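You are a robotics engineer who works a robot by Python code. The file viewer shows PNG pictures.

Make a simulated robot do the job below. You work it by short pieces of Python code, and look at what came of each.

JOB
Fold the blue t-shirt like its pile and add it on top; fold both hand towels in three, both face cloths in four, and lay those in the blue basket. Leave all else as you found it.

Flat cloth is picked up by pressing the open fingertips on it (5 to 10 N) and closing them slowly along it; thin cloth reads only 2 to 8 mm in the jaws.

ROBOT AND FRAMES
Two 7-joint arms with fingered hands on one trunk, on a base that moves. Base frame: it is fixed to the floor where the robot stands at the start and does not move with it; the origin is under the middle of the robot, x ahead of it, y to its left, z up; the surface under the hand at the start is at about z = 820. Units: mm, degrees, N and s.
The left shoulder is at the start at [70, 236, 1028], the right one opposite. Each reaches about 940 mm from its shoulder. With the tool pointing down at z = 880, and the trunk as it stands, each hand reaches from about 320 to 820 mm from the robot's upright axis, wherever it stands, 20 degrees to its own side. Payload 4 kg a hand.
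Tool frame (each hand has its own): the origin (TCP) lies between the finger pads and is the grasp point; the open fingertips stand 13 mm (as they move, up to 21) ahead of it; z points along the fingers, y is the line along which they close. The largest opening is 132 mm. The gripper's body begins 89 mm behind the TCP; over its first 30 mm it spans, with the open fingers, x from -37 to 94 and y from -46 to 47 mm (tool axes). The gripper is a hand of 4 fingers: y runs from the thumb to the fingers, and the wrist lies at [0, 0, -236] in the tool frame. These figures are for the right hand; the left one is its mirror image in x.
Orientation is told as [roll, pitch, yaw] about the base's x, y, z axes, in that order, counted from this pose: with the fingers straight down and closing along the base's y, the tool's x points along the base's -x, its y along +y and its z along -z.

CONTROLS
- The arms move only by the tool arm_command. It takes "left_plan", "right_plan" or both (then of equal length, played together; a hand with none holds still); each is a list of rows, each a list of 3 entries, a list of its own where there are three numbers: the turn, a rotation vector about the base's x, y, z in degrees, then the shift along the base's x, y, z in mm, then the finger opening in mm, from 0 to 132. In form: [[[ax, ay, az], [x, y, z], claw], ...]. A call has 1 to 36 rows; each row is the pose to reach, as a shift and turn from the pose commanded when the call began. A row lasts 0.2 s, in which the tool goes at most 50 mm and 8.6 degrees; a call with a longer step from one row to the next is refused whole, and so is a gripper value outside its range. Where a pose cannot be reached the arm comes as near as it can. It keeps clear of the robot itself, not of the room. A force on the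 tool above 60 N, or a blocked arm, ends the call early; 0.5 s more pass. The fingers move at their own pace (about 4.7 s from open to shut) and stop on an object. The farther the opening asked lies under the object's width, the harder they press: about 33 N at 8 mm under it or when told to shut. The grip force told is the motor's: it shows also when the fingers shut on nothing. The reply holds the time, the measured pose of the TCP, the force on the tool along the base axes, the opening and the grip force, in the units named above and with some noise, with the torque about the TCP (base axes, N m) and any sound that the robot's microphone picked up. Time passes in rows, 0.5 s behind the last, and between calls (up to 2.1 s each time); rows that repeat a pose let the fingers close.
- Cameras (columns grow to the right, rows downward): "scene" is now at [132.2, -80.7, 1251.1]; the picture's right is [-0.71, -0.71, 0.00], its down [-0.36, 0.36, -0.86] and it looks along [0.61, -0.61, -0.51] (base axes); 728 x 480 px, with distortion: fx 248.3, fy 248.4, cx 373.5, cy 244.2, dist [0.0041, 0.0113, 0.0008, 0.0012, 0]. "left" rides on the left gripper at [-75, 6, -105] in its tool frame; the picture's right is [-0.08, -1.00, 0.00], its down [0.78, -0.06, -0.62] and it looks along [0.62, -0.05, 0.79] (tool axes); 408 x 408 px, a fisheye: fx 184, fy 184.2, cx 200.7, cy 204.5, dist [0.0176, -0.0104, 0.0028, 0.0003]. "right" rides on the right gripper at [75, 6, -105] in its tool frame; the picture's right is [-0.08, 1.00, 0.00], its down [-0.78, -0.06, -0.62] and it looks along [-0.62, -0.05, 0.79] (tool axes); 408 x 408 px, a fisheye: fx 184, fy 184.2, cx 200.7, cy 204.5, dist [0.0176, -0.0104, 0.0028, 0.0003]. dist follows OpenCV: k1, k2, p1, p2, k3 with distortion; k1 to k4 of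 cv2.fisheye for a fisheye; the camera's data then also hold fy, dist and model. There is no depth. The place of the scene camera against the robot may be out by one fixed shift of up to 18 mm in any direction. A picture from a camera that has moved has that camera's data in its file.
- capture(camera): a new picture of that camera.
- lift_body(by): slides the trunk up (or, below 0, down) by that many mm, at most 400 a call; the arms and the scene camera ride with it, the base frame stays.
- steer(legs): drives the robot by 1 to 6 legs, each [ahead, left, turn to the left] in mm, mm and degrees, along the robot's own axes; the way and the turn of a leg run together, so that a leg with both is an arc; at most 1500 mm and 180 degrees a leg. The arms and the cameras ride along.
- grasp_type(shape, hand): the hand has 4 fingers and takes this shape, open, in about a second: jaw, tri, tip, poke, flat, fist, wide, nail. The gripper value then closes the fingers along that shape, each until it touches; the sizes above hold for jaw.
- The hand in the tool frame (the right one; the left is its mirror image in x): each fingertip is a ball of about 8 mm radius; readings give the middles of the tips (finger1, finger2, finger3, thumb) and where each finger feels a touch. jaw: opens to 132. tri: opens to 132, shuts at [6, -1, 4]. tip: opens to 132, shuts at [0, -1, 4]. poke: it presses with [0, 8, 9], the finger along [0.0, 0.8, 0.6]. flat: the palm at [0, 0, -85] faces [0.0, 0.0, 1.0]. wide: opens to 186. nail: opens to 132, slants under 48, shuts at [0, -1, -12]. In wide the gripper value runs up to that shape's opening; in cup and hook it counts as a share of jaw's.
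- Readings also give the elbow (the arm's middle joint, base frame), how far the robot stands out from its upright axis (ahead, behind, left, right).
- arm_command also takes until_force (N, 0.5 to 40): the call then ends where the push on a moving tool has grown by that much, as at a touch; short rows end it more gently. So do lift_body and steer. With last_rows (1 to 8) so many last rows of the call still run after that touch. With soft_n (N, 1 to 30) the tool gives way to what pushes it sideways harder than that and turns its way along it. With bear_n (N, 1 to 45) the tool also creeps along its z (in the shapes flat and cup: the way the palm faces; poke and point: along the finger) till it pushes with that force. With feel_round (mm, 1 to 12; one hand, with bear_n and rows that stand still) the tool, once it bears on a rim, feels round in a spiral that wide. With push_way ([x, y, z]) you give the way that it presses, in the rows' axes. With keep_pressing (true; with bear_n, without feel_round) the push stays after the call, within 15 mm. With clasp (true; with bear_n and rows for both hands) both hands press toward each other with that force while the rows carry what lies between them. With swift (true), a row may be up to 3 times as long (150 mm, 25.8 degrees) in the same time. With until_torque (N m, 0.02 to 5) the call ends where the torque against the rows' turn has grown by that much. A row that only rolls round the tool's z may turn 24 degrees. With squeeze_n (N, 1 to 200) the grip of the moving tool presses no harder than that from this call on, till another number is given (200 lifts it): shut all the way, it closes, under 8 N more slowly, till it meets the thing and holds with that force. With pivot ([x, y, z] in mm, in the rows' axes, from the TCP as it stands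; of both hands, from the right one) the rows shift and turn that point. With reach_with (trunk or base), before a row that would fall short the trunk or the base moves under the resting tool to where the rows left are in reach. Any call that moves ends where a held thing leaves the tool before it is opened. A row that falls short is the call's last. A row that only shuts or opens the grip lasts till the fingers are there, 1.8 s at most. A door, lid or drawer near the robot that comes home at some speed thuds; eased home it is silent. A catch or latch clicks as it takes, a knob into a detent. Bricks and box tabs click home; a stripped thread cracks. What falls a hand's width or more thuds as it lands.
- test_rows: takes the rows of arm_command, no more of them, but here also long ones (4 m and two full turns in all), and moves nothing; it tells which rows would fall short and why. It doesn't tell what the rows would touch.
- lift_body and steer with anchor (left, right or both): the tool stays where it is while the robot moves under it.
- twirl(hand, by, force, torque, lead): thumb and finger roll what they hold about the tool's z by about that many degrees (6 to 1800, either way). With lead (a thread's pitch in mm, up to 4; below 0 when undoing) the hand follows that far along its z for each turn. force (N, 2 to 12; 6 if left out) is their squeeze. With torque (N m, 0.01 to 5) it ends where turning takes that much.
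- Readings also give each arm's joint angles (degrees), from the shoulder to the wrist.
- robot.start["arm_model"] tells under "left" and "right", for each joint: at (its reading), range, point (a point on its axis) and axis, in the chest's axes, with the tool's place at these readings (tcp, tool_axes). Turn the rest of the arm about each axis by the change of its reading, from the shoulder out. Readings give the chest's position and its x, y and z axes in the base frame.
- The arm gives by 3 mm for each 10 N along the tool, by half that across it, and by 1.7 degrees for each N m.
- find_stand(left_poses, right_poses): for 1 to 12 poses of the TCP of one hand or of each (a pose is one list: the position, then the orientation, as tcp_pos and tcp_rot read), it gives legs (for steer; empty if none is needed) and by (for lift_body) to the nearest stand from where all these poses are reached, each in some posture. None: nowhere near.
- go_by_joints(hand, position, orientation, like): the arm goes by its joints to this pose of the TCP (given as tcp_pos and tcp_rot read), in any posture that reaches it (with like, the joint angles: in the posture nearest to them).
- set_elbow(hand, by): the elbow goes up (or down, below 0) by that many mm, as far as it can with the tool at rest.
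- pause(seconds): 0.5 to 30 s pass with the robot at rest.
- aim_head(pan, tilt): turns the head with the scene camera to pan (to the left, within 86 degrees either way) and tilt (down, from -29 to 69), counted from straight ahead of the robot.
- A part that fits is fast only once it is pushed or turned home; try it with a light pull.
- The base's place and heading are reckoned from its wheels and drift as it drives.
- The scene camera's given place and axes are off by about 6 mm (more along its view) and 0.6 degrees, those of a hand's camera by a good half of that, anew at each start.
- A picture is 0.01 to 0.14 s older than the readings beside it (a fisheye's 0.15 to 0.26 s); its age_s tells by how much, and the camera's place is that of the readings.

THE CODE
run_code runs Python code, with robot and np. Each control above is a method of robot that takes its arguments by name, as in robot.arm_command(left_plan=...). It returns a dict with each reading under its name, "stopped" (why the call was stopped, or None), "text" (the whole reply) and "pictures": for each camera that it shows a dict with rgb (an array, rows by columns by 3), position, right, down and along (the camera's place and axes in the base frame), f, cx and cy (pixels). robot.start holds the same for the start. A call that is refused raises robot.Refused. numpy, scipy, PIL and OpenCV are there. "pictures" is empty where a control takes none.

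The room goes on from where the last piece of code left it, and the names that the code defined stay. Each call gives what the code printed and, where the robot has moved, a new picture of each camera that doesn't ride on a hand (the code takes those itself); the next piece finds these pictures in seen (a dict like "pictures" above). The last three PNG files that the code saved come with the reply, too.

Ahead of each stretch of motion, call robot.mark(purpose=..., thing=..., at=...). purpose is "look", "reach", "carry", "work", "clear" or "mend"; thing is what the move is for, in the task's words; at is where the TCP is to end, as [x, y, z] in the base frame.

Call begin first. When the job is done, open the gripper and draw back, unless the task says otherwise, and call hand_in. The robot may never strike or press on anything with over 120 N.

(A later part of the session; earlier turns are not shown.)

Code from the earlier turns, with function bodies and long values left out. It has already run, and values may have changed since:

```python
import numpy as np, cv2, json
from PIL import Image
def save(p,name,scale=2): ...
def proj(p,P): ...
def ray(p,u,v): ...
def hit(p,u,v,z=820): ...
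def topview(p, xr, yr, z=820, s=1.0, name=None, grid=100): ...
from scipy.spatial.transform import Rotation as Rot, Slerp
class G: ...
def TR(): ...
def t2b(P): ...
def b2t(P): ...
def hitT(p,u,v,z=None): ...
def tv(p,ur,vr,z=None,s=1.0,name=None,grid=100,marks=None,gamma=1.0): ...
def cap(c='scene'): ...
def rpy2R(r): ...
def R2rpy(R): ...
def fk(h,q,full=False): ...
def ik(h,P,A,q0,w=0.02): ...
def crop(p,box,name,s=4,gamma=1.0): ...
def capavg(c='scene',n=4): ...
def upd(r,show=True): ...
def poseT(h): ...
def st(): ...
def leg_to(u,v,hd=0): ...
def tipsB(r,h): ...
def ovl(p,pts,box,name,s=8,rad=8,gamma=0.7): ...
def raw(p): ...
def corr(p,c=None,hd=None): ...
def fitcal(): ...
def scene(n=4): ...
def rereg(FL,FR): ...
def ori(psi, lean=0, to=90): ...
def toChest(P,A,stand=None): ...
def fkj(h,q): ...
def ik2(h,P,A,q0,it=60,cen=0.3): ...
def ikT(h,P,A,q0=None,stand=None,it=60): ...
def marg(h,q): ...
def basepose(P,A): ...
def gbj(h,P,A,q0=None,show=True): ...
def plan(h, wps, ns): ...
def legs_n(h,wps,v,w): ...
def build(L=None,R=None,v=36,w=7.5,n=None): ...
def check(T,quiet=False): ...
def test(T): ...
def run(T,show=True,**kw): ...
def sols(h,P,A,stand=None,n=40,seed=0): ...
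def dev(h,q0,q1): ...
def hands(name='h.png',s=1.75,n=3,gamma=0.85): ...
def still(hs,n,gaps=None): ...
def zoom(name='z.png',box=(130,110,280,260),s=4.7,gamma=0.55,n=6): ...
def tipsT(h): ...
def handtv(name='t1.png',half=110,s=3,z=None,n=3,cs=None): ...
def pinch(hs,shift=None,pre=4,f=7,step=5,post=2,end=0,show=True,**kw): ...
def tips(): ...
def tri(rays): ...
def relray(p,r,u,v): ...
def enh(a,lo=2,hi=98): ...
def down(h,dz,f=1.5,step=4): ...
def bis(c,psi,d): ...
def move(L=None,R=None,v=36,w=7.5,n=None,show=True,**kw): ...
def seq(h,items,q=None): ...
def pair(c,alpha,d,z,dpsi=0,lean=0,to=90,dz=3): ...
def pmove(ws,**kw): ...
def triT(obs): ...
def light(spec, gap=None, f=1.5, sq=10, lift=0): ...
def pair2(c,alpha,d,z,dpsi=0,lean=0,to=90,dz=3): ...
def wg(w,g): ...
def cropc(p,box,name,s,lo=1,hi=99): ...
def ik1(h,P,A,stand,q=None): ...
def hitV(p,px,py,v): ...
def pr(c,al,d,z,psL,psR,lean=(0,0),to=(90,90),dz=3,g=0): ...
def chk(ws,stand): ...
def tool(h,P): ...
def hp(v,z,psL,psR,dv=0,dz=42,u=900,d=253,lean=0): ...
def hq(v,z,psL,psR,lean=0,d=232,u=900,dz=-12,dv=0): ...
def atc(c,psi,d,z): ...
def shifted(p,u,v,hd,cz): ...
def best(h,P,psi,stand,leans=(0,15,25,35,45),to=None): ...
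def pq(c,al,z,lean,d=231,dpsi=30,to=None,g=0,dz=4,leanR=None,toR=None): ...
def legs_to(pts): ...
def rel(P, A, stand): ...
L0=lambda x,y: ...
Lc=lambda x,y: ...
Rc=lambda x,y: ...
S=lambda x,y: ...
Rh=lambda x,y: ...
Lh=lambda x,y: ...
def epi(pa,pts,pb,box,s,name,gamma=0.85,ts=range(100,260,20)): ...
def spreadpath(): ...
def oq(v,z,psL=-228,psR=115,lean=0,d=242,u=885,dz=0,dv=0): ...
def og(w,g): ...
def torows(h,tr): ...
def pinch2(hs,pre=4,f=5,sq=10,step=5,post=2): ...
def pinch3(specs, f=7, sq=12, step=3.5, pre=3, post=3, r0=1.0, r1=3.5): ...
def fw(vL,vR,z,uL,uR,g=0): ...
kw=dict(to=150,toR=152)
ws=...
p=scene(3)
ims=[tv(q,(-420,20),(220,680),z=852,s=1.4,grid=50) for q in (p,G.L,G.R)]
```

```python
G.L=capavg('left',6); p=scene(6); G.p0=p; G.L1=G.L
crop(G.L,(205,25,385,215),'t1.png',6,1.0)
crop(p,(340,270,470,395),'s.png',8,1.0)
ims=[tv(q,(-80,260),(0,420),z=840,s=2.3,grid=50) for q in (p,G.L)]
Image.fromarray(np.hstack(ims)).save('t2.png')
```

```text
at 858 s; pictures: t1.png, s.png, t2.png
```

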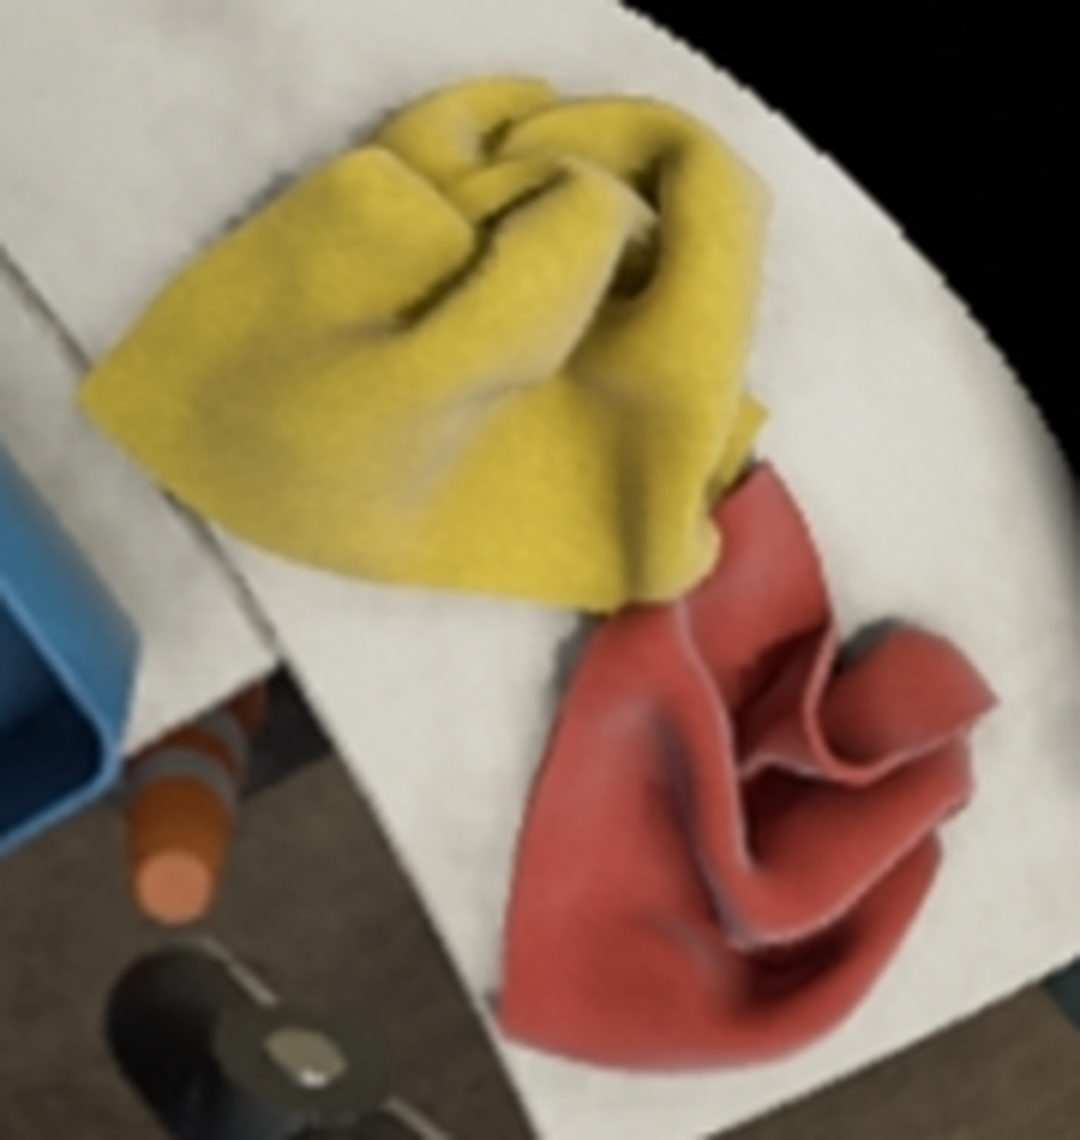

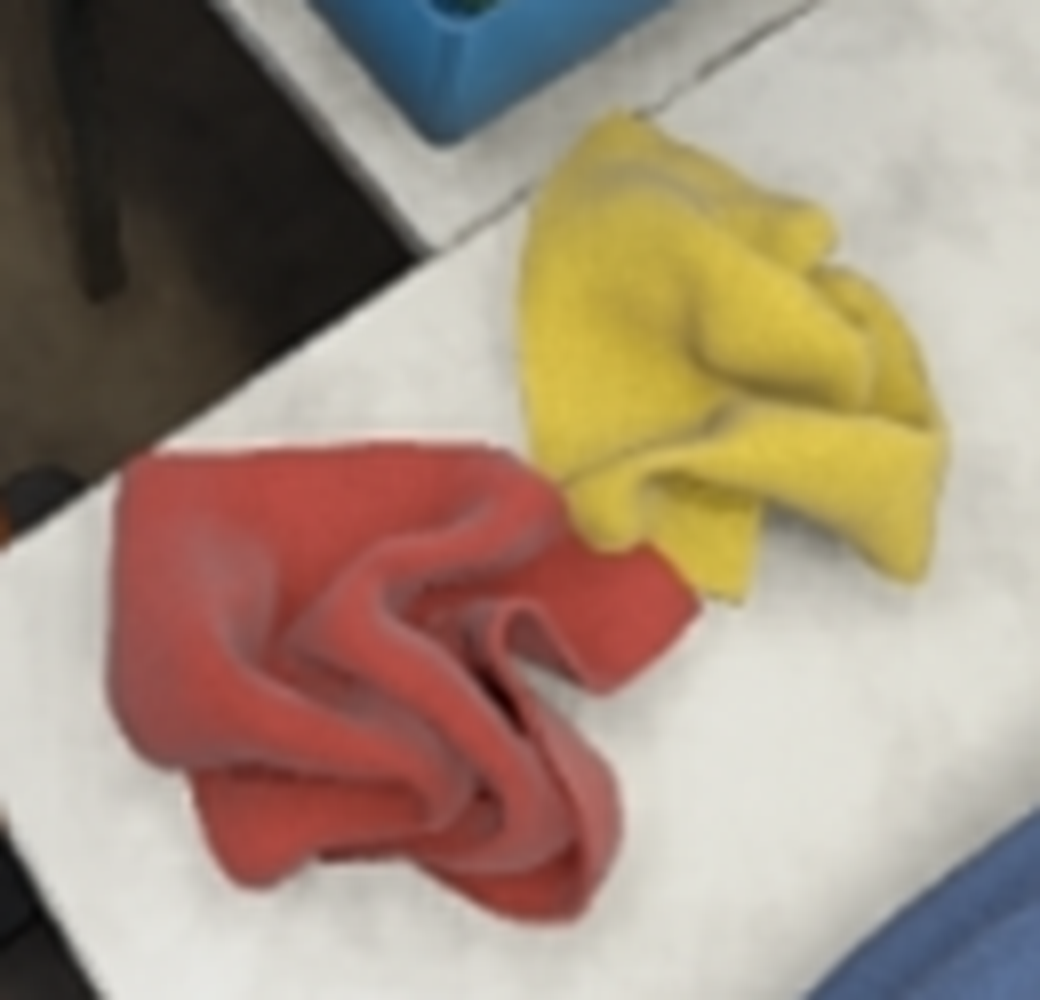

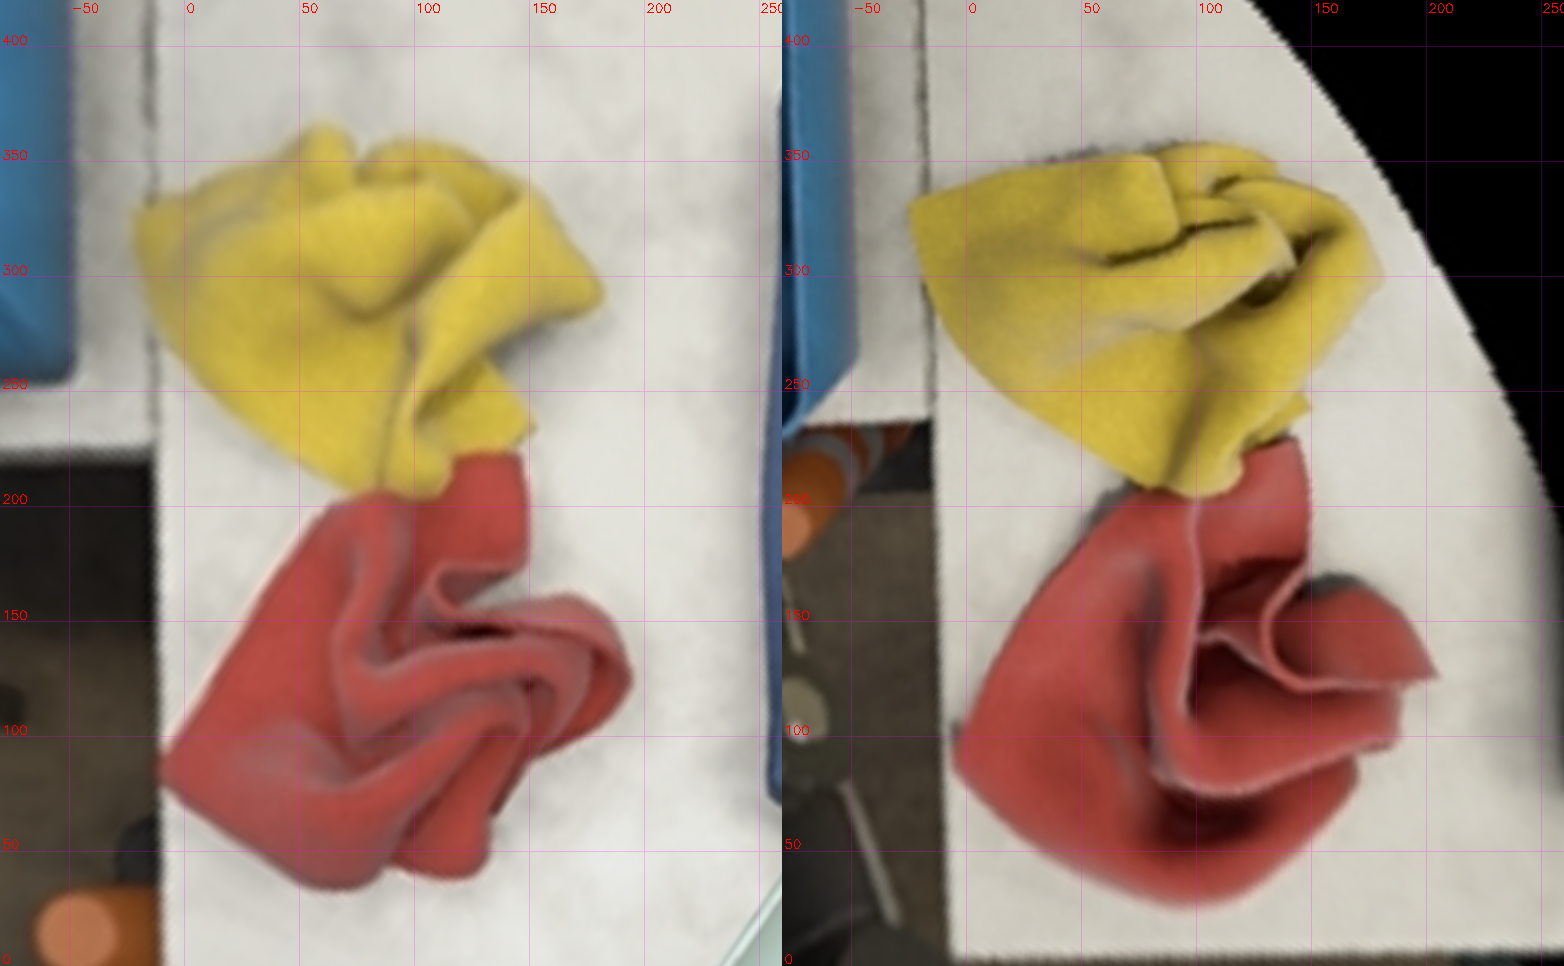

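```python
S_=lambda x,y:(p,340+x/8-.5,270+y/8-.5); L_=lambda x,y:(G.L,205+x/6-.5,25+y/6-.5)
for nm,a,b in (('yA',(618,106),(78,402)),('yB',(742,602),(768,412)),('r1',(125,458),(503,1035)),('r2',(703,605),(768,462)),('y far bump',(825,208),(378,146)),('y right',(915,582),(770,200)),('r tip',(622,830),(998,703)),('y curl',(615,550),(718,545))):
    print(nm,triT([S_(*a),L_(*b)]))
print(b2t(p['position']).round(),b2t(G.L['position']).round())
print('table corner',hitT(G.L,523/1.75,392/1.75,822).round(),hitT(p,328.5,347,822).round())
cropc(G.L,(210,40,300,135),'t1.png',11,1,80)
```

```text
yA (array([-25., 330., 836.]), [0.4, 0.4])
yB (array([153., 239., 832.]), [1.7, 1.7])
r1 (array([-10.,  84., 838.]), [4.0, 4.0])
r2 (array([146., 226., 833.]), [1.5, 1.5])
y far bump (array([ 70., 346., 882.]), [2.5, 2.5])
y right (array([182., 295., 833.]), [2.1, 2.1])
r tip (array([185., 145., 870.]), [0.1, 0.1])
y curl (array([116., 212., 841.]), [2.9, 2.9])
[ 232.  -24. 1564.] [   6.  325. 1154.]
table corner [ -7. -16. 822.] [-13.  -8. 822.]
at 858 s; pictures: t1.png
```

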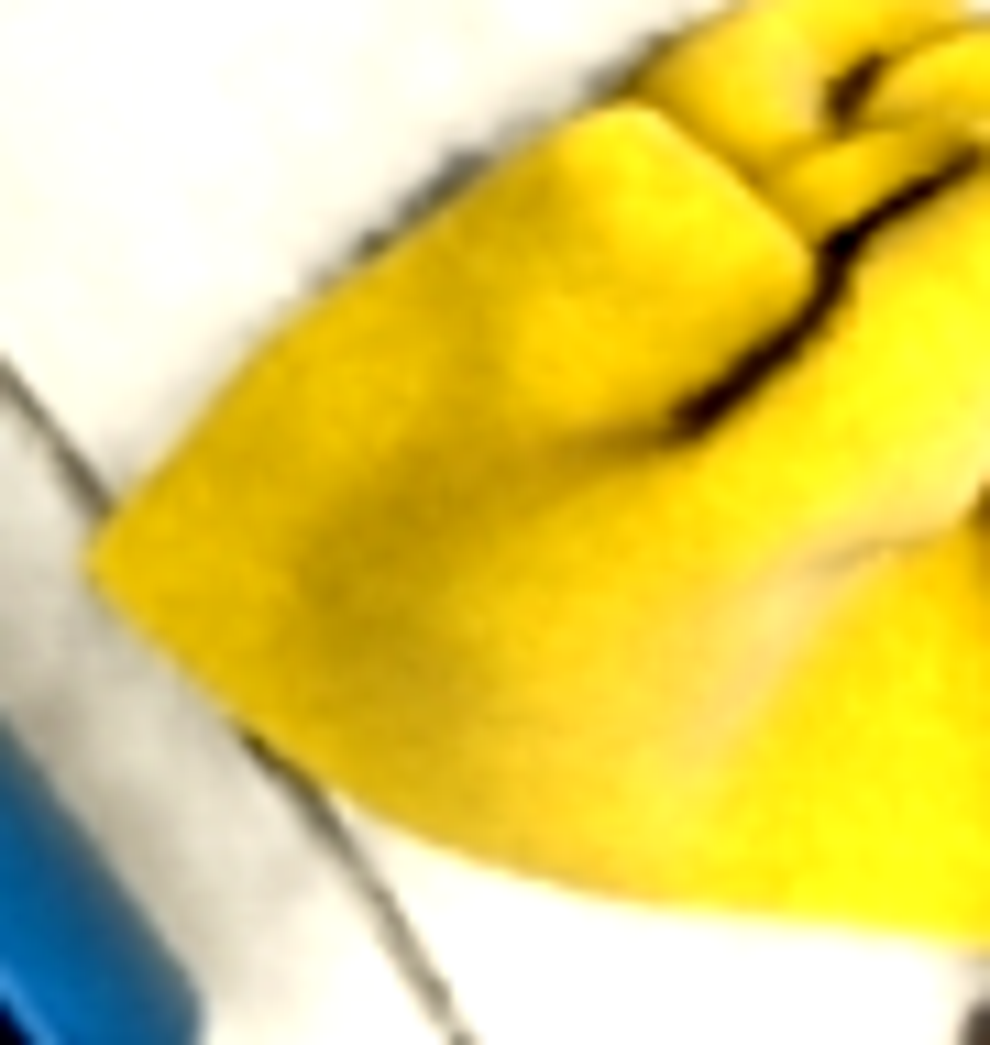

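```python
robot.mark(purpose='reach',thing='corner of the yellow face cloth',at=t2b([6,322,845]).tolist())
AR=ori(280,20,280)
S0=(346,-111,55.7,1381)
# left: ready pose, expressed for the later stand at the work area
def fromstand(P,A,stand): return rel(P,A,stand)
PLr,ALr=rel((600,330,1090),ori(60,35,10),(805,-120,0)); print(PLr.round())
seq('left',[(S0,PLr.round(),ALr)]); seq('right',[(S0,(0,420,985),ori(240,15,240)),(S0,(6,325,905),AR),(S0,(6,322,845),AR)])
```

```text
[-141.  -27. 1090.]
   left (346, -111, 55.7, 1381) [-141.  -27. 1090.] err 0 0 m 21 [82, 74, -87, 123, -57, 14, 111]
   right (346, -111, 55.7, 1381) (0, 420, 985) err 0 0 m 26 [95, 41, -117, 82, -58, 19, 39]
   right (346, -111, 55.7, 1381) (6, 325, 905) err 0 0 m 27 [86, 29, -119, 75, -57, 24, 5]
   right (346, -111, 55.7, 1381) (6, 322, 845) err 0 0 m 28 [78, 25, -117, 66, -56, 23, 0]
at 858 s; pictures: none, as the robot has not moved
```

```python
PL,AL=poseT('left')
move(L=[((-100,140,1075),Rot.from_rotvec(0.5*Rot.from_matrix(ALr@AL.T).as_rotvec()).as_matrix()@AL,30),(PLr,ALr,24)],R=[((0,420,990),ori(240,15,240),38),((6,325,905),AR,44)],v=34)
G.R=capavg('right',5); crop(G.R,(90,60,330,300),'t1.png',4.5,0.9)
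tv(G.R,(-80,140),(220,440),z=840,s=4,name='t2.png',grid=20,marks=list(tipsT('right')));
```

```text
t 861.5 base uv [ 346. -111.] hd 55.7 chest z 1379.2
  left [-141.2  -26.9 1090.6] y [-0.48  0.8   0.37] z [ 0.24  0.52 -0.82] gap 26.0 gf 0.0 F [0.1 0.1 0.2] q [88, 75, -93, 124, -56, 15, 112]
  right [  5.7 324.2 904.4] y [ 0.17 -0.93  0.34] z [ 0.06 -0.33 -0.94] gap 41.4 gf 0.1 F [0.7 0.3 0.1] q [91, 28, -126, 79, -51, 26, 10]
at 862 s; pictures: scene, t1.png, t2.png
```

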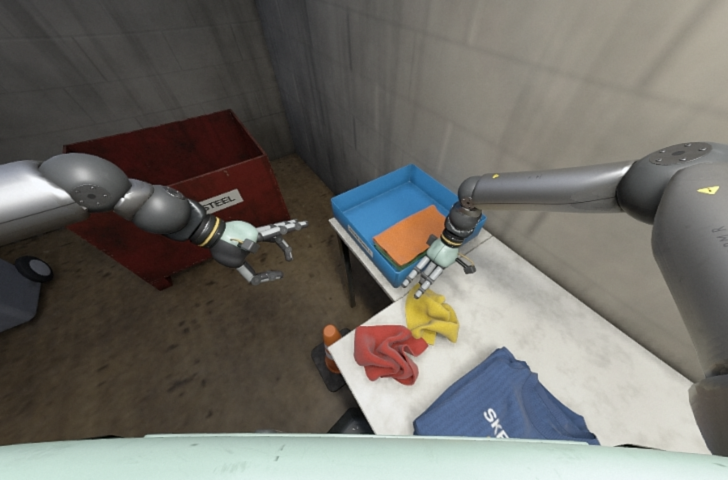

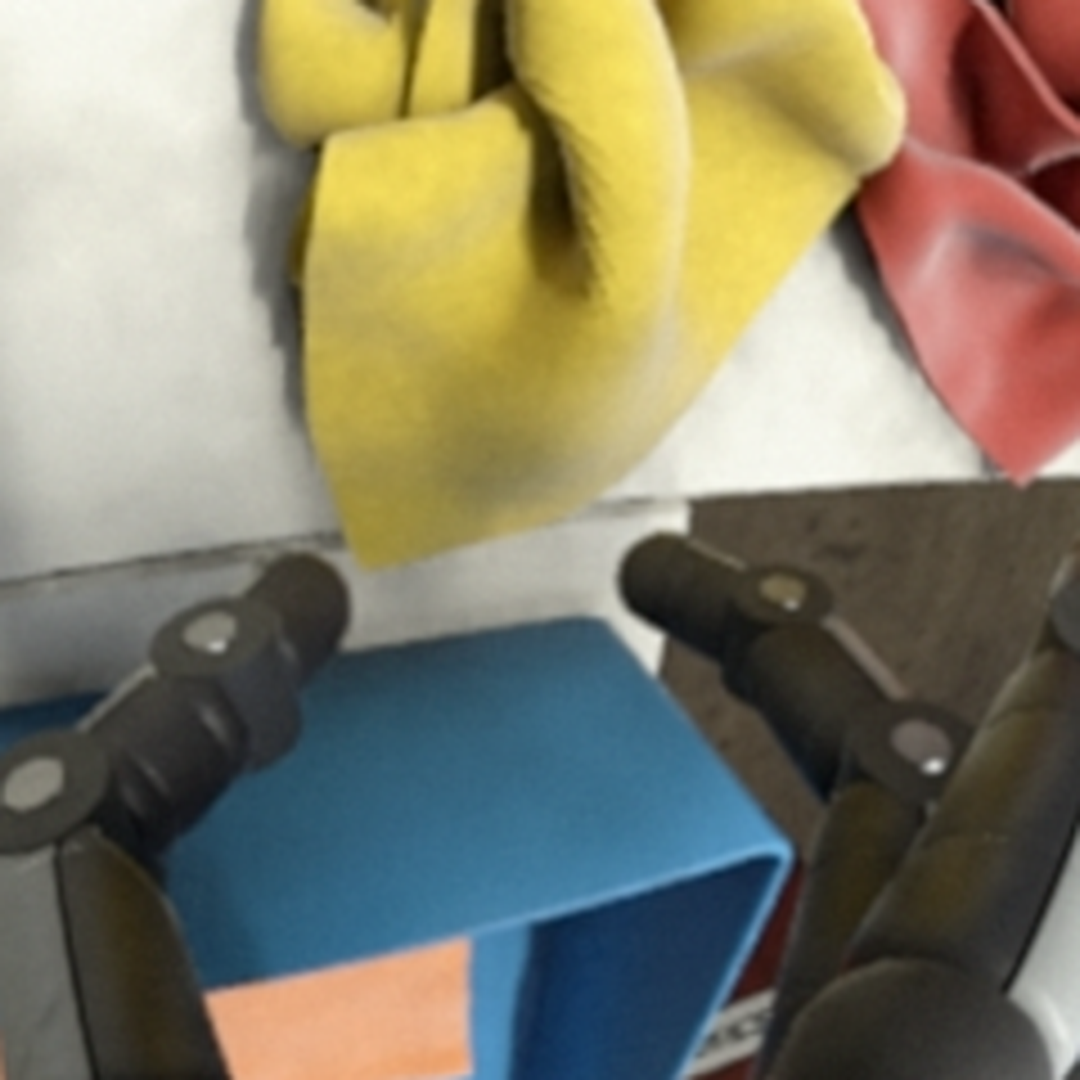

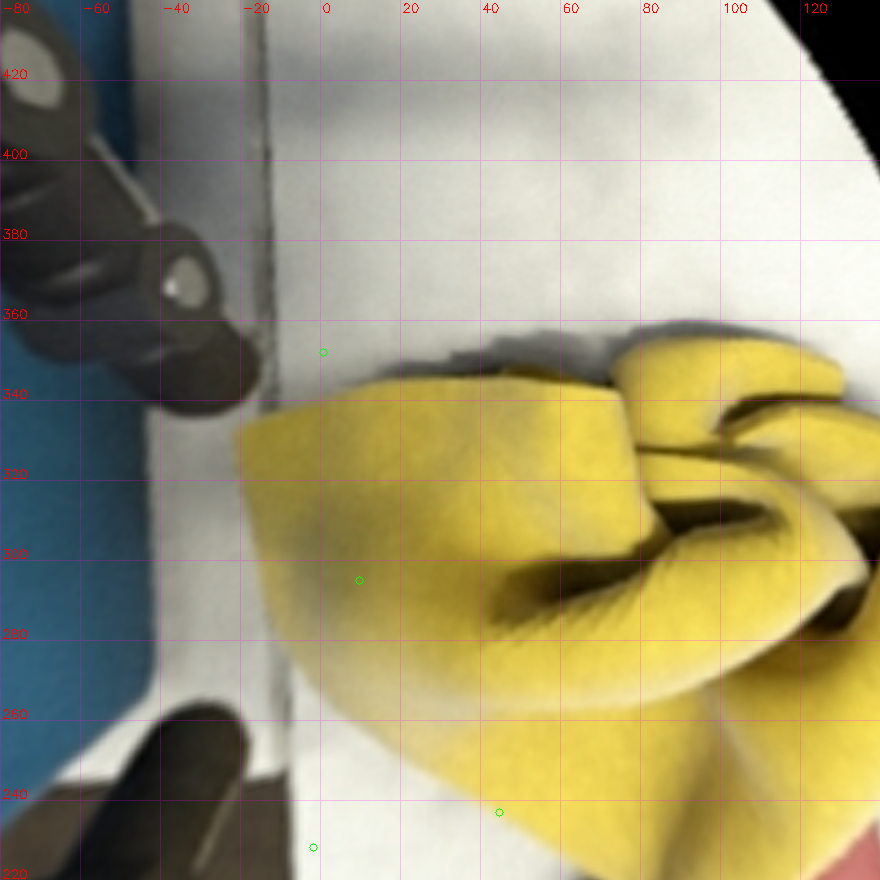

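```python
def ymask(q):
    a=q['rgb'].astype(float); return (a[...,0]+a[...,1])/2-a[...,2]
def edge_v(q,u,z,v0=320,v1=380):
    vs=np.arange(v0,v1,0.5); P=t2b(np.stack([np.full_like(vs,u),vs,np.full_like(vs,z)],-1)); a,b=proj(q,P)
    m=cv2.remap(ymask(q).astype(np.float32),a.astype(np.float32)[None],b.astype(np.float32)[None],cv2.INTER_LINEAR)[0]
    i=np.where(m>0.5*m[:10].mean())[0]; return vs[i[-1]] if len(i) else np.nan
for u in (-15,-5,5,15,25,35,45,55):
    print(u,[(z,edge_v(G.L1,u,z),edge_v(G.R,u,z),edge_v(G.p0,u,z)) for z in (826,845,865)])
print(b2t(G.R['position']).round())
print('A',triT([(G.R,90+368/4.5-.5,60+570/4.5-.5),(G.L1,205+78/6-.5,25+402/6-.5)]),'bump',triT([(G.R,90+330/4.5-.5,60+135/4.5-.5),(G.L1,205+378/6-.5,25+146/6-.5)]))
```

```text
-15 [(826, np.float64(337.0), np.float64(335.0), np.float64(340.5)), (845, np.float64(336.0), np.float64(336.0), np.float64(330.0)), (865, np.float64(334.5), np.float64(377.5), np.float64(379.5))]
-5 [(826, np.float64(339.5), np.float64(338.0), np.float64(345.0)), (845, np.float64(338.5), np.float64(339.0), np.float64(332.5)), (865, np.float64(337.5), np.float64(340.0), np.float64(326.0))]
5 [(826, np.float64(343.0), np.float64(341.5), np.float64(351.0)), (845, np.float64(342.0), np.float64(341.5), np.float64(336.5)), (865, np.float64(341.0), np.float64(342.5), np.float64(326.5))]
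15 [(826, np.float64(346.5), np.float64(343.0), np.float64(354.0)), (845, np.float64(345.5), np.float64(344.5), np.float64(343.5)), (865, np.float64(344.0), np.float64(345.5), np.float64(329.5))]
25 [(826, np.float64(348.5), np.float64(343.5), np.float64(355.0)), (845, np.float64(347.0), np.float64(346.0), np.float64(347.5)), (865, np.float64(346.0), np.float64(348.0), np.float64(334.0))]
35 [(826, np.float64(349.5), np.float64(343.5), np.float64(355.0)), (845, np.float64(348.0), np.float64(346.0), np.float64(347.5)), (865, np.float64(347.0), np.float64(348.5), np.float64(337.5))]
45 [(826, np.float64(350.0), np.float64(344.5), np.float64(361.0)), (845, np.float64(349.0), np.float64(346.0), np.float64(349.0)), (865, np.float64(347.5), np.float64(348.0), np.float64(338.0))]
55 [(826, np.float64(351.0), np.float64(344.0), np.float64(371.5)), (845, np.float64(350.0), np.float64(347.0), np.float64(358.5)), (865, np.float64(349.0), np.float64(349.0), np.float64(343.5))]
[  74.  366. 1006.]
A (array([-25., 330., 833.]), [0.2, 0.2]) bump (array([ 74., 348., 877.]), [0.9, 0.9])
at 862 s; pictures: none, as the robot has not moved
```

```python
print('side table corner',triT([(G.R,90+690/4.5-.5,60+500/4.5-.5),(G.L1,205+282/6-.5,25+660/6-.5)]))
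print('red corner',triT([(G.R,90+1020/4.5-.5,60+487/4.5-.5),(G.L1,205+503/6-.5,25+1035/6-.5)]))
print(np.array(tipsT('right')).round(), G.r['right_fingertips'])
```

```text
side table corner (array([-17., 234., 823.]), [0.3, 0.3])
red corner (array([ -9.,  82., 831.]), [2.6, 2.6])
[[ 45. 237. 950.]
 [ 10. 295. 910.]
 [ -2. 228. 950.]
 [  1. 352. 890.]] [[23.2, 102.7, -11.7], [-1.0, 29.9, 4.8], [-24.1, 103.3, -11.8], [0.2, -31.2, 3.9]]
at 862 s; pictures: none, as the robot has not moved
```

```python
def leanmore(A,deg,to):
    d=np.array([np.cos(np.radians(to)),np.sin(np.radians(to)),0]); return Rot.from_rotvec(np.cross([0,0,-1.],d)*np.radians(deg)).as_matrix()@A
A=leanmore(ori(270,32,270),6,180)
th=A@np.array([0.2,-31.2,3.9]); print(th.round(1))
P0=np.array([0,357,832.5])-th; P1=np.array([0,338,832.5])-th; print(P0.round(),P1.round())
move(R=[(P0+[0,0,22],A,44),(P0,A,44),(P1,A,44)],v=12,show=True)
G.R=capavg('right',3); crop(G.R,(90,60,330,300),'t1.png',4.5,0.9)
```

```text
[ -1.9  24.4 -19.8]
[  2. 333. 852.] [  2. 314. 852.]
t 863.5 base uv [ 346. -111.] hd 55.7 chest z 1379.3
  left [-141.   -26.8 1090.6] y [-0.48  0.8   0.37] z [ 0.24  0.52 -0.82] gap 26.0 gf 0.0 F [0.  0.  0.4] q [88, 75, -93, 124, -56, 15, 112]
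  right [  1.9 313.6 852.6] y [ 0.06 -0.85  0.53] z [-0.09 -0.53 -0.84] gap 42.0 gf 0.1 F [0.8 0.4 1.3] q [79, 32, -121, 70, -41, 33, 9]
   > right_touch: [-, -, -, [6.4, -35.1, 14.8]]
at 864 s; pictures: scene, t1.png
```

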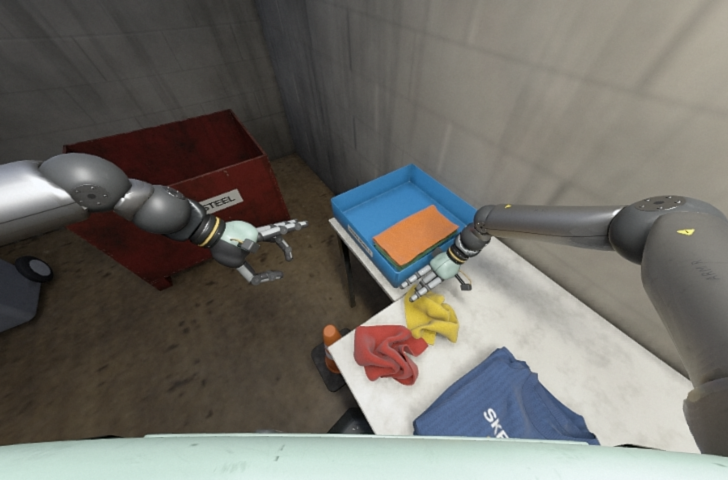

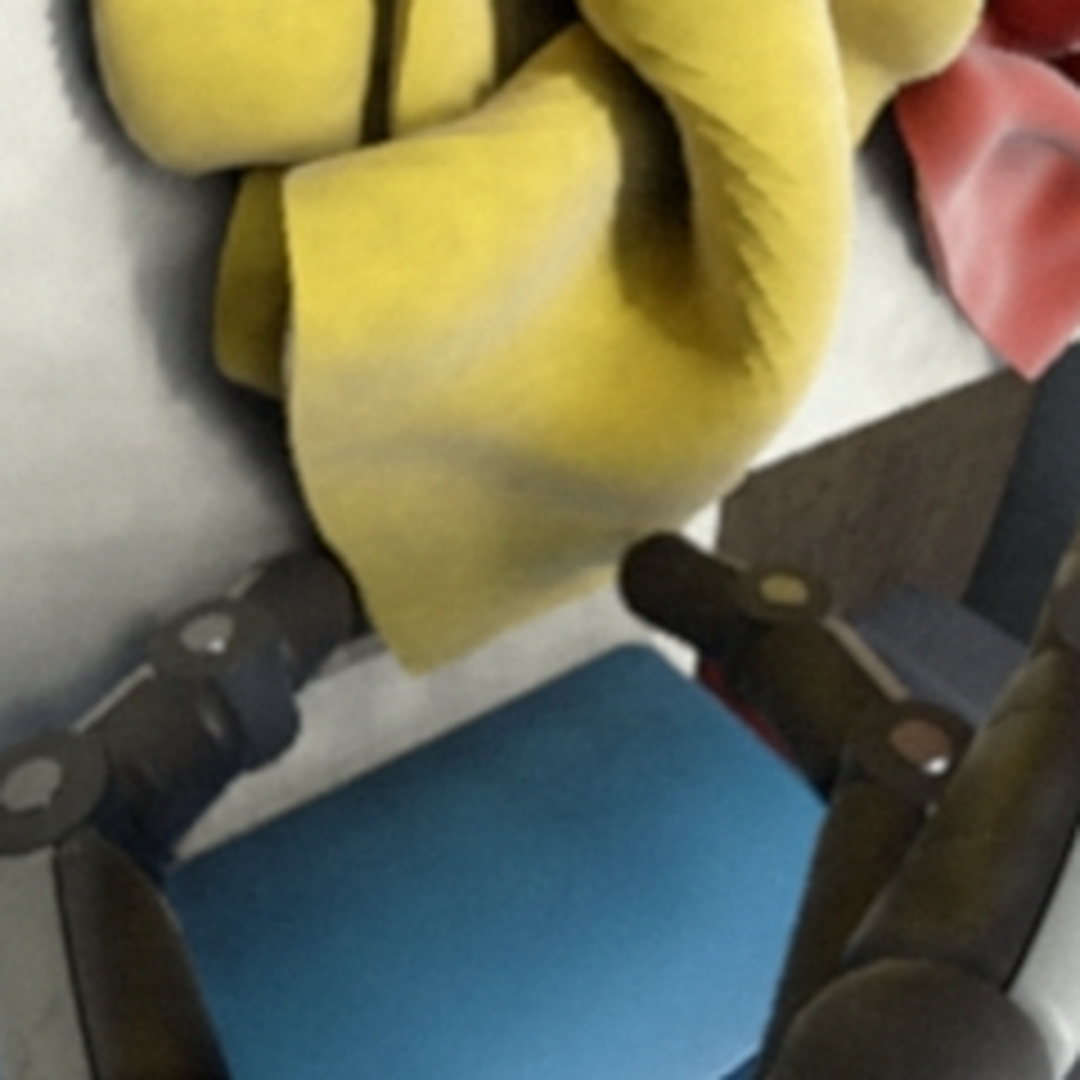

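```python
P,_=poseT('right')
move(R=[(P+[0,-4,5],A,44),(P+[0,-7,15],A,44)],v=6,show=True)
G.R=capavg('right',3); crop(G.R,(90,60,330,300),'t1.png',4.5,0.8)
```

```text
t 864.7 base uv [ 346. -111.] hd 55.7 chest z 1379.2
  left [-141.   -26.9 1090.6] y [-0.48  0.8   0.37] z [ 0.24  0.52 -0.82] gap 26.0 gf 0.1 F [-0.   0.1  0.4] q [88, 75, -93, 124, -56, 15, 112]
  right [  2.4 306.4 867.4] y [ 0.05 -0.85  0.53] z [-0.1  -0.53 -0.84] gap 42.7 gf 0.0 F [ 0.7  0.2 -0.3] q [80, 34, -120, 74, -42, 32, 10]
at 865 s; pictures: scene, t1.png
```

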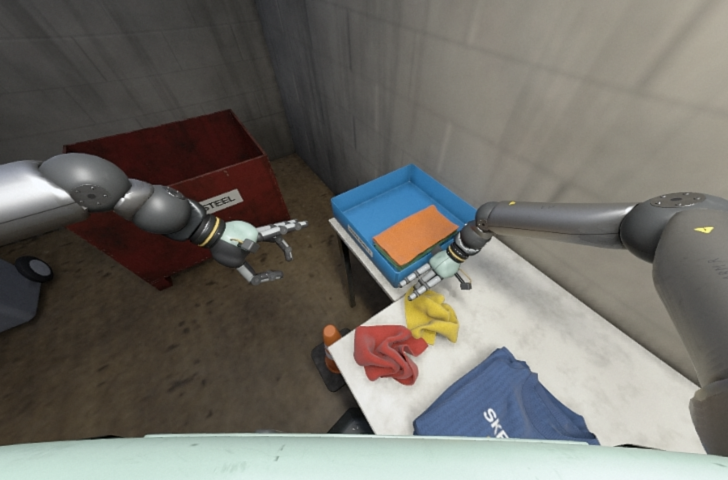

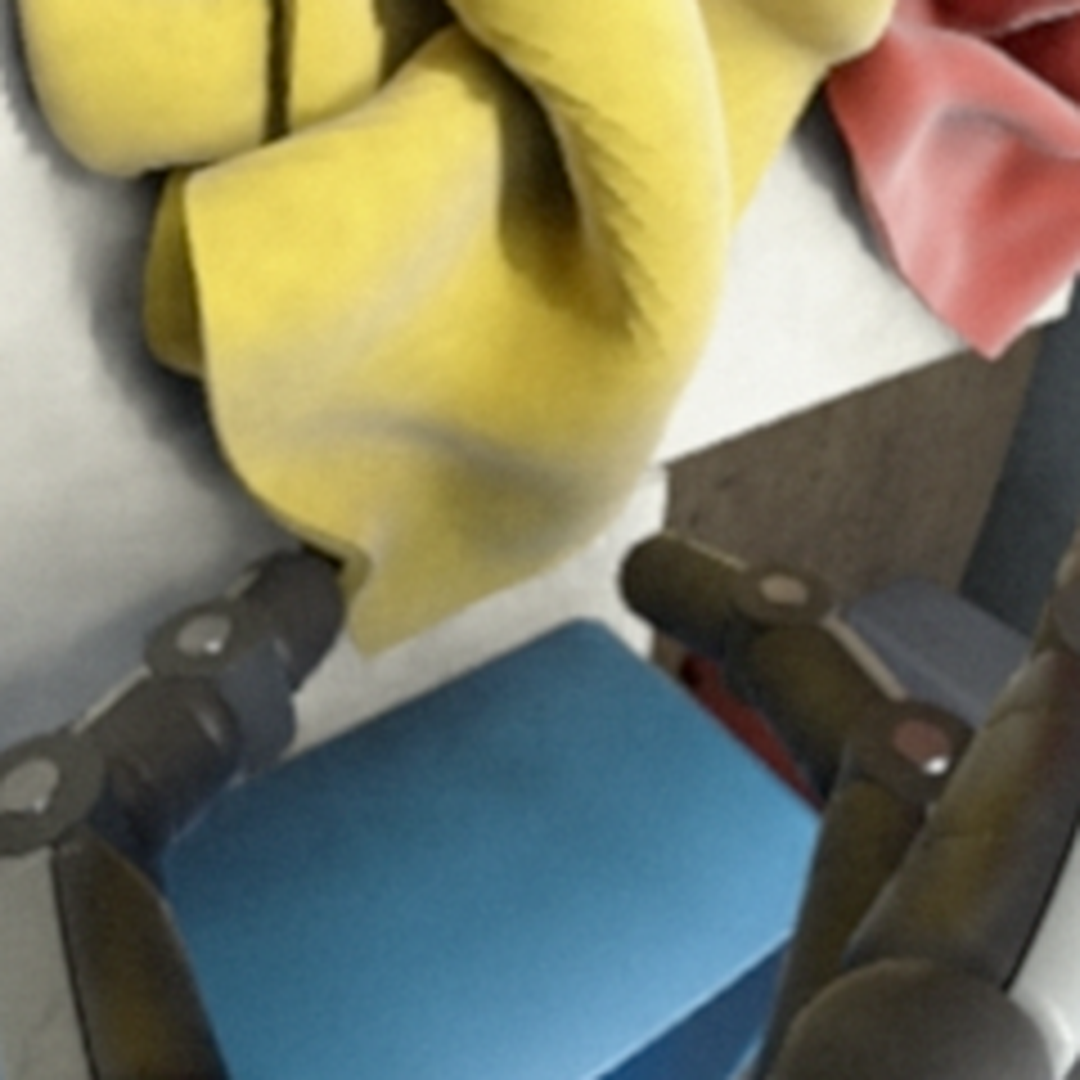

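```python
P,_=poseT('right')
move(R=[(P+[0,-8,-8],A,38)],n=3,show=True)
G.R=capavg('right',3); crop(G.R,(120,110,290,260),'t1.png',6,0.8)
p=scene(3); crop(p,(385,265,475,350),'s.png',10,1.0)
```

```text
t 865.8 base uv [ 346. -111.] hd 55.7 chest z 1379.2
  left [-141.   -26.8 1090.6] y [-0.48  0.8   0.37] z [ 0.24  0.52 -0.82] gap 26.0 gf 0.1 F [-0.   0.1  0.3] q [88, 75, -93, 124, -56, 15, 112]
  right [  2.  298.6 859.3] y [ 0.06 -0.85  0.53] z [-0.08 -0.53 -0.84] gap 38.5 gf 0.1 F [0.7 0.3 0. ] q [79, 32, -120, 74, -42, 31, 10]
at 866 s; pictures: scene, t1.png, s.png
```

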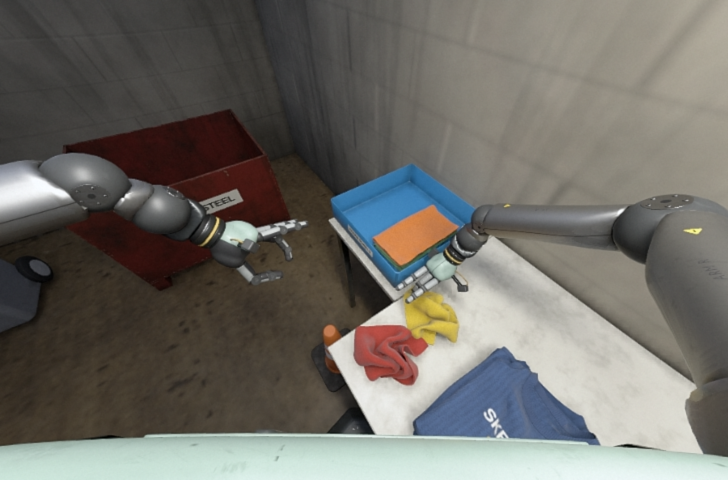

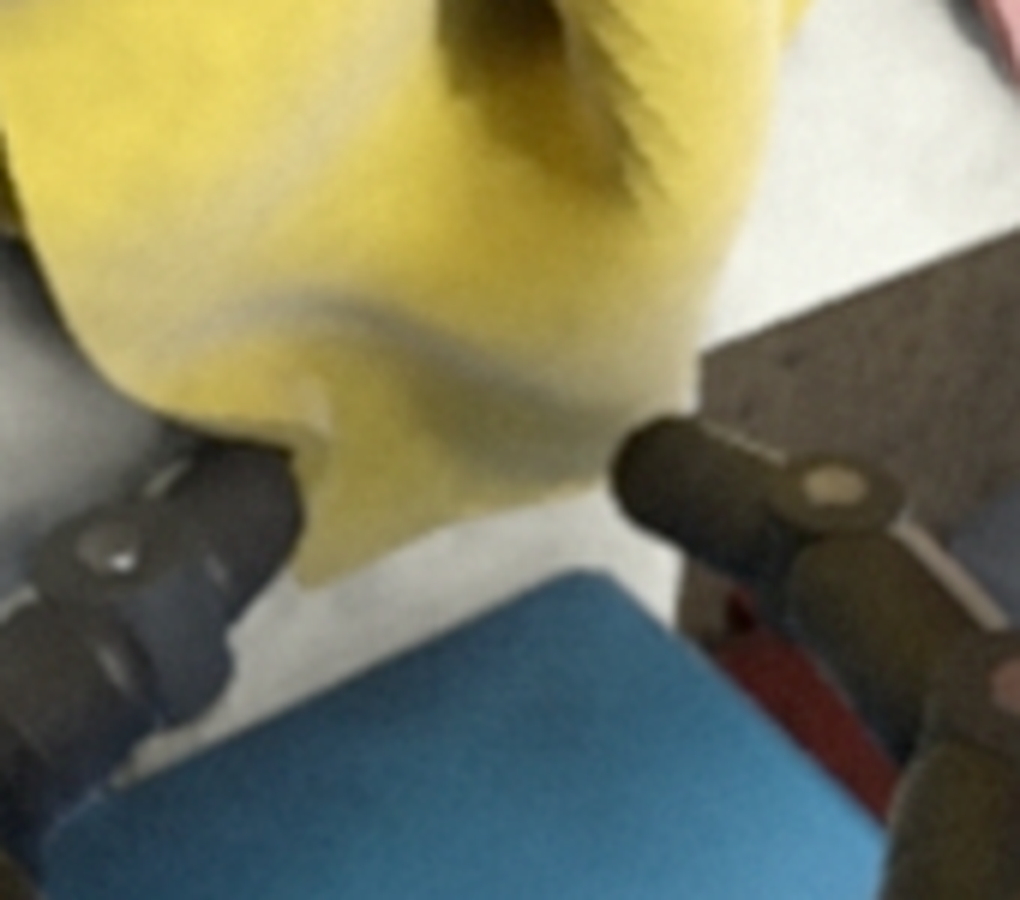

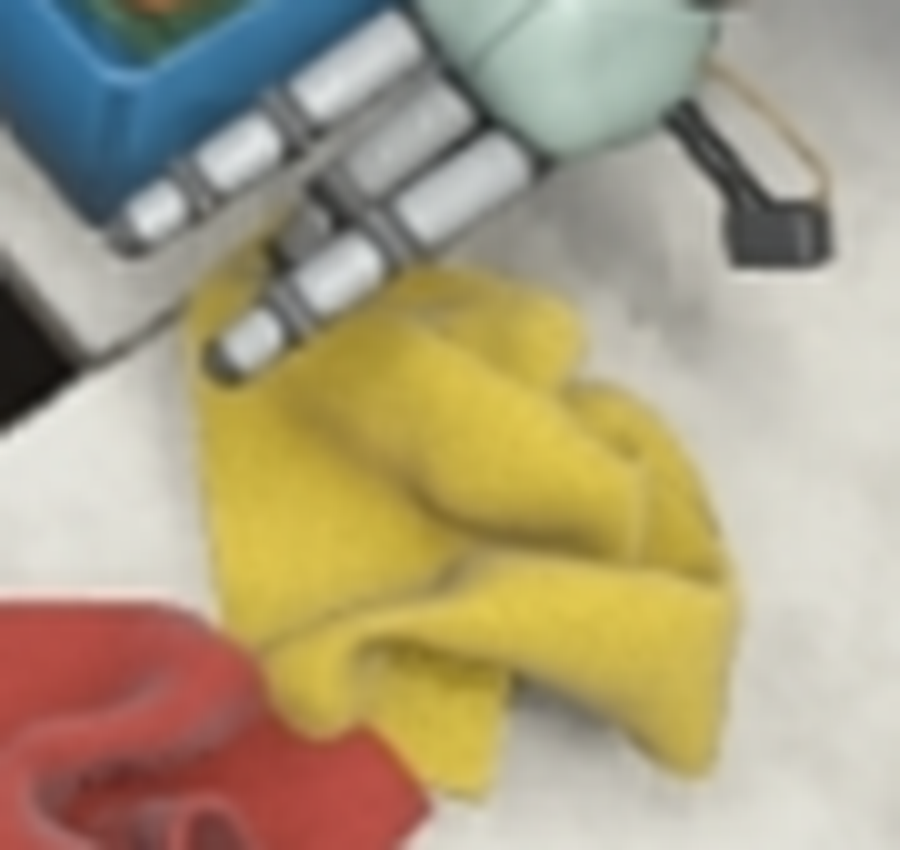

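```python
A2=leanmore(ori(284,6,284),3,180)
th=A2@np.array([0.2,-26,4.5]); P2=np.array([0,319,834.5])-th; print(P2.round())
move(R=[(P2,A2,34)],w=6,show=False)
G.R0=capavg('right',1)
pinch2(['right'],pre=2,f=5,sq=12,step=4)
G.R=capavg('right',3)
a=np.hstack([G.R0['rgb'][110:260,120:290],G.R['rgb'][110:260,120:290]]); a=(255*(a/255.)**0.8).astype(np.uint8)
Image.fromarray(a).resize((1530,675),Image.LANCZOS).save('t1.png')
```

```text
[  6. 294. 841.]
t 871.9 base uv [ 346. -111.] hd 55.7 chest z 1380.3
  left [-141.2  -27.2 1090.5] y [-0.48  0.8   0.37] z [ 0.24  0.52 -0.82] gap 26.0 gf 0.1 F [0.2 0.1 0.2] q [88, 75, -93, 123, -56, 15, 112]
  right [  5.5 294.  837.8] y [ 0.24 -0.97  0.1 ] z [-0.02 -0.1  -0.99] gap 12.8 gf 12.0 F [ 1.1 -0.4  4.4] q [84, 24, -127, 86, -47, 2, 14]
at 872 s; pictures: scene, t1.png
```

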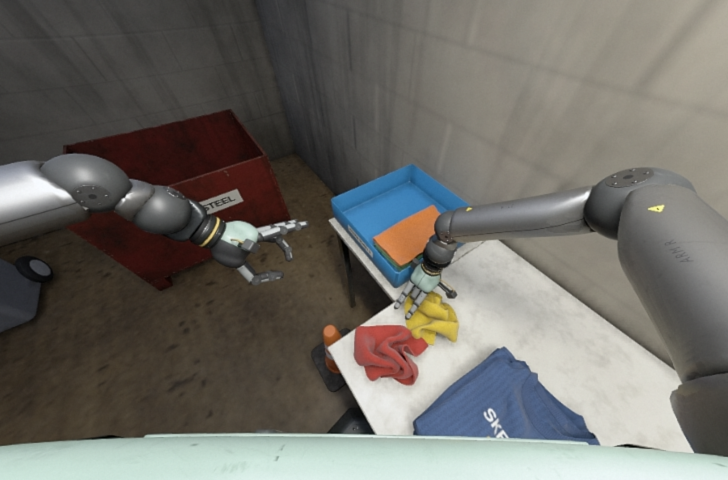

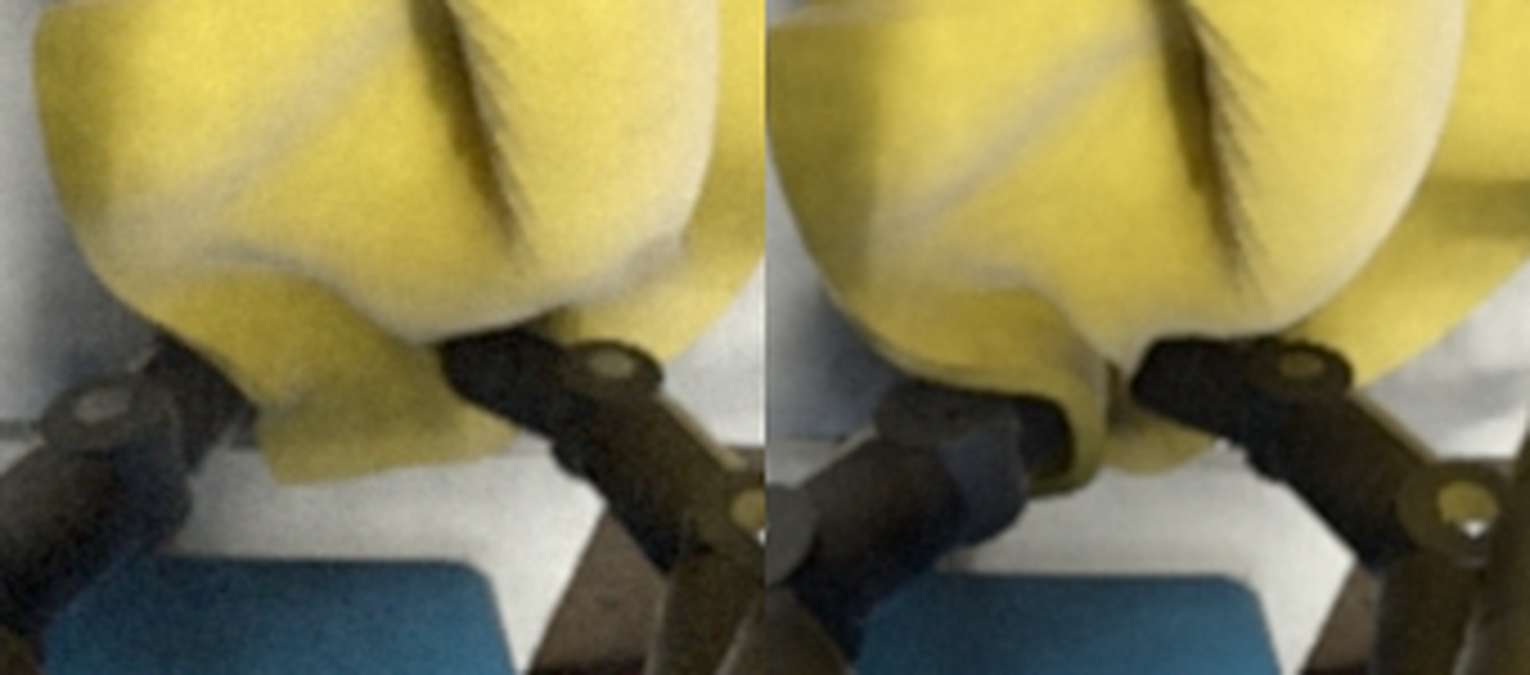

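```python
robot.mark(purpose='carry',thing='yellow face cloth to the free part of the table',at=t2b([60,290,1290]).tolist())
A3=ori(284,3,284)
move(R=[((10,294,880),A2,0),((40,292,980),A3,0),((70,288,1120),A3,0),((65,290,1290),A3,0)],v=30,squeeze_n=12)
G.R=capavg('right',2); G.L=capavg('left',2); hands('h.png',n=1)
p=scene(2); crop(p,(300,120,540,420),'s.png',3.5,0.9)
```

```text
t 876.5 base uv [ 346. -111.] hd 55.7 chest z 1379.5
  left [-141.1  -26.6 1089.9] y [-0.48  0.8   0.37] z [ 0.24  0.52 -0.82] gap 26.0 gf 0.0 F [ 0.2 -0.   0.1] q [88, 75, -93, 123, -56, 14, 112]
  right [  65.3  290.7 1287.6] y [ 0.25 -0.97  0.05] z [ 0.01 -0.05 -1.  ] gap 12.3 gf 11.9 F [ 0.7  0.3 -0.9] q [144, 33, -122, 112, -73, 44, 24]
at 878 s; pictures: scene, h.png, s.png
```

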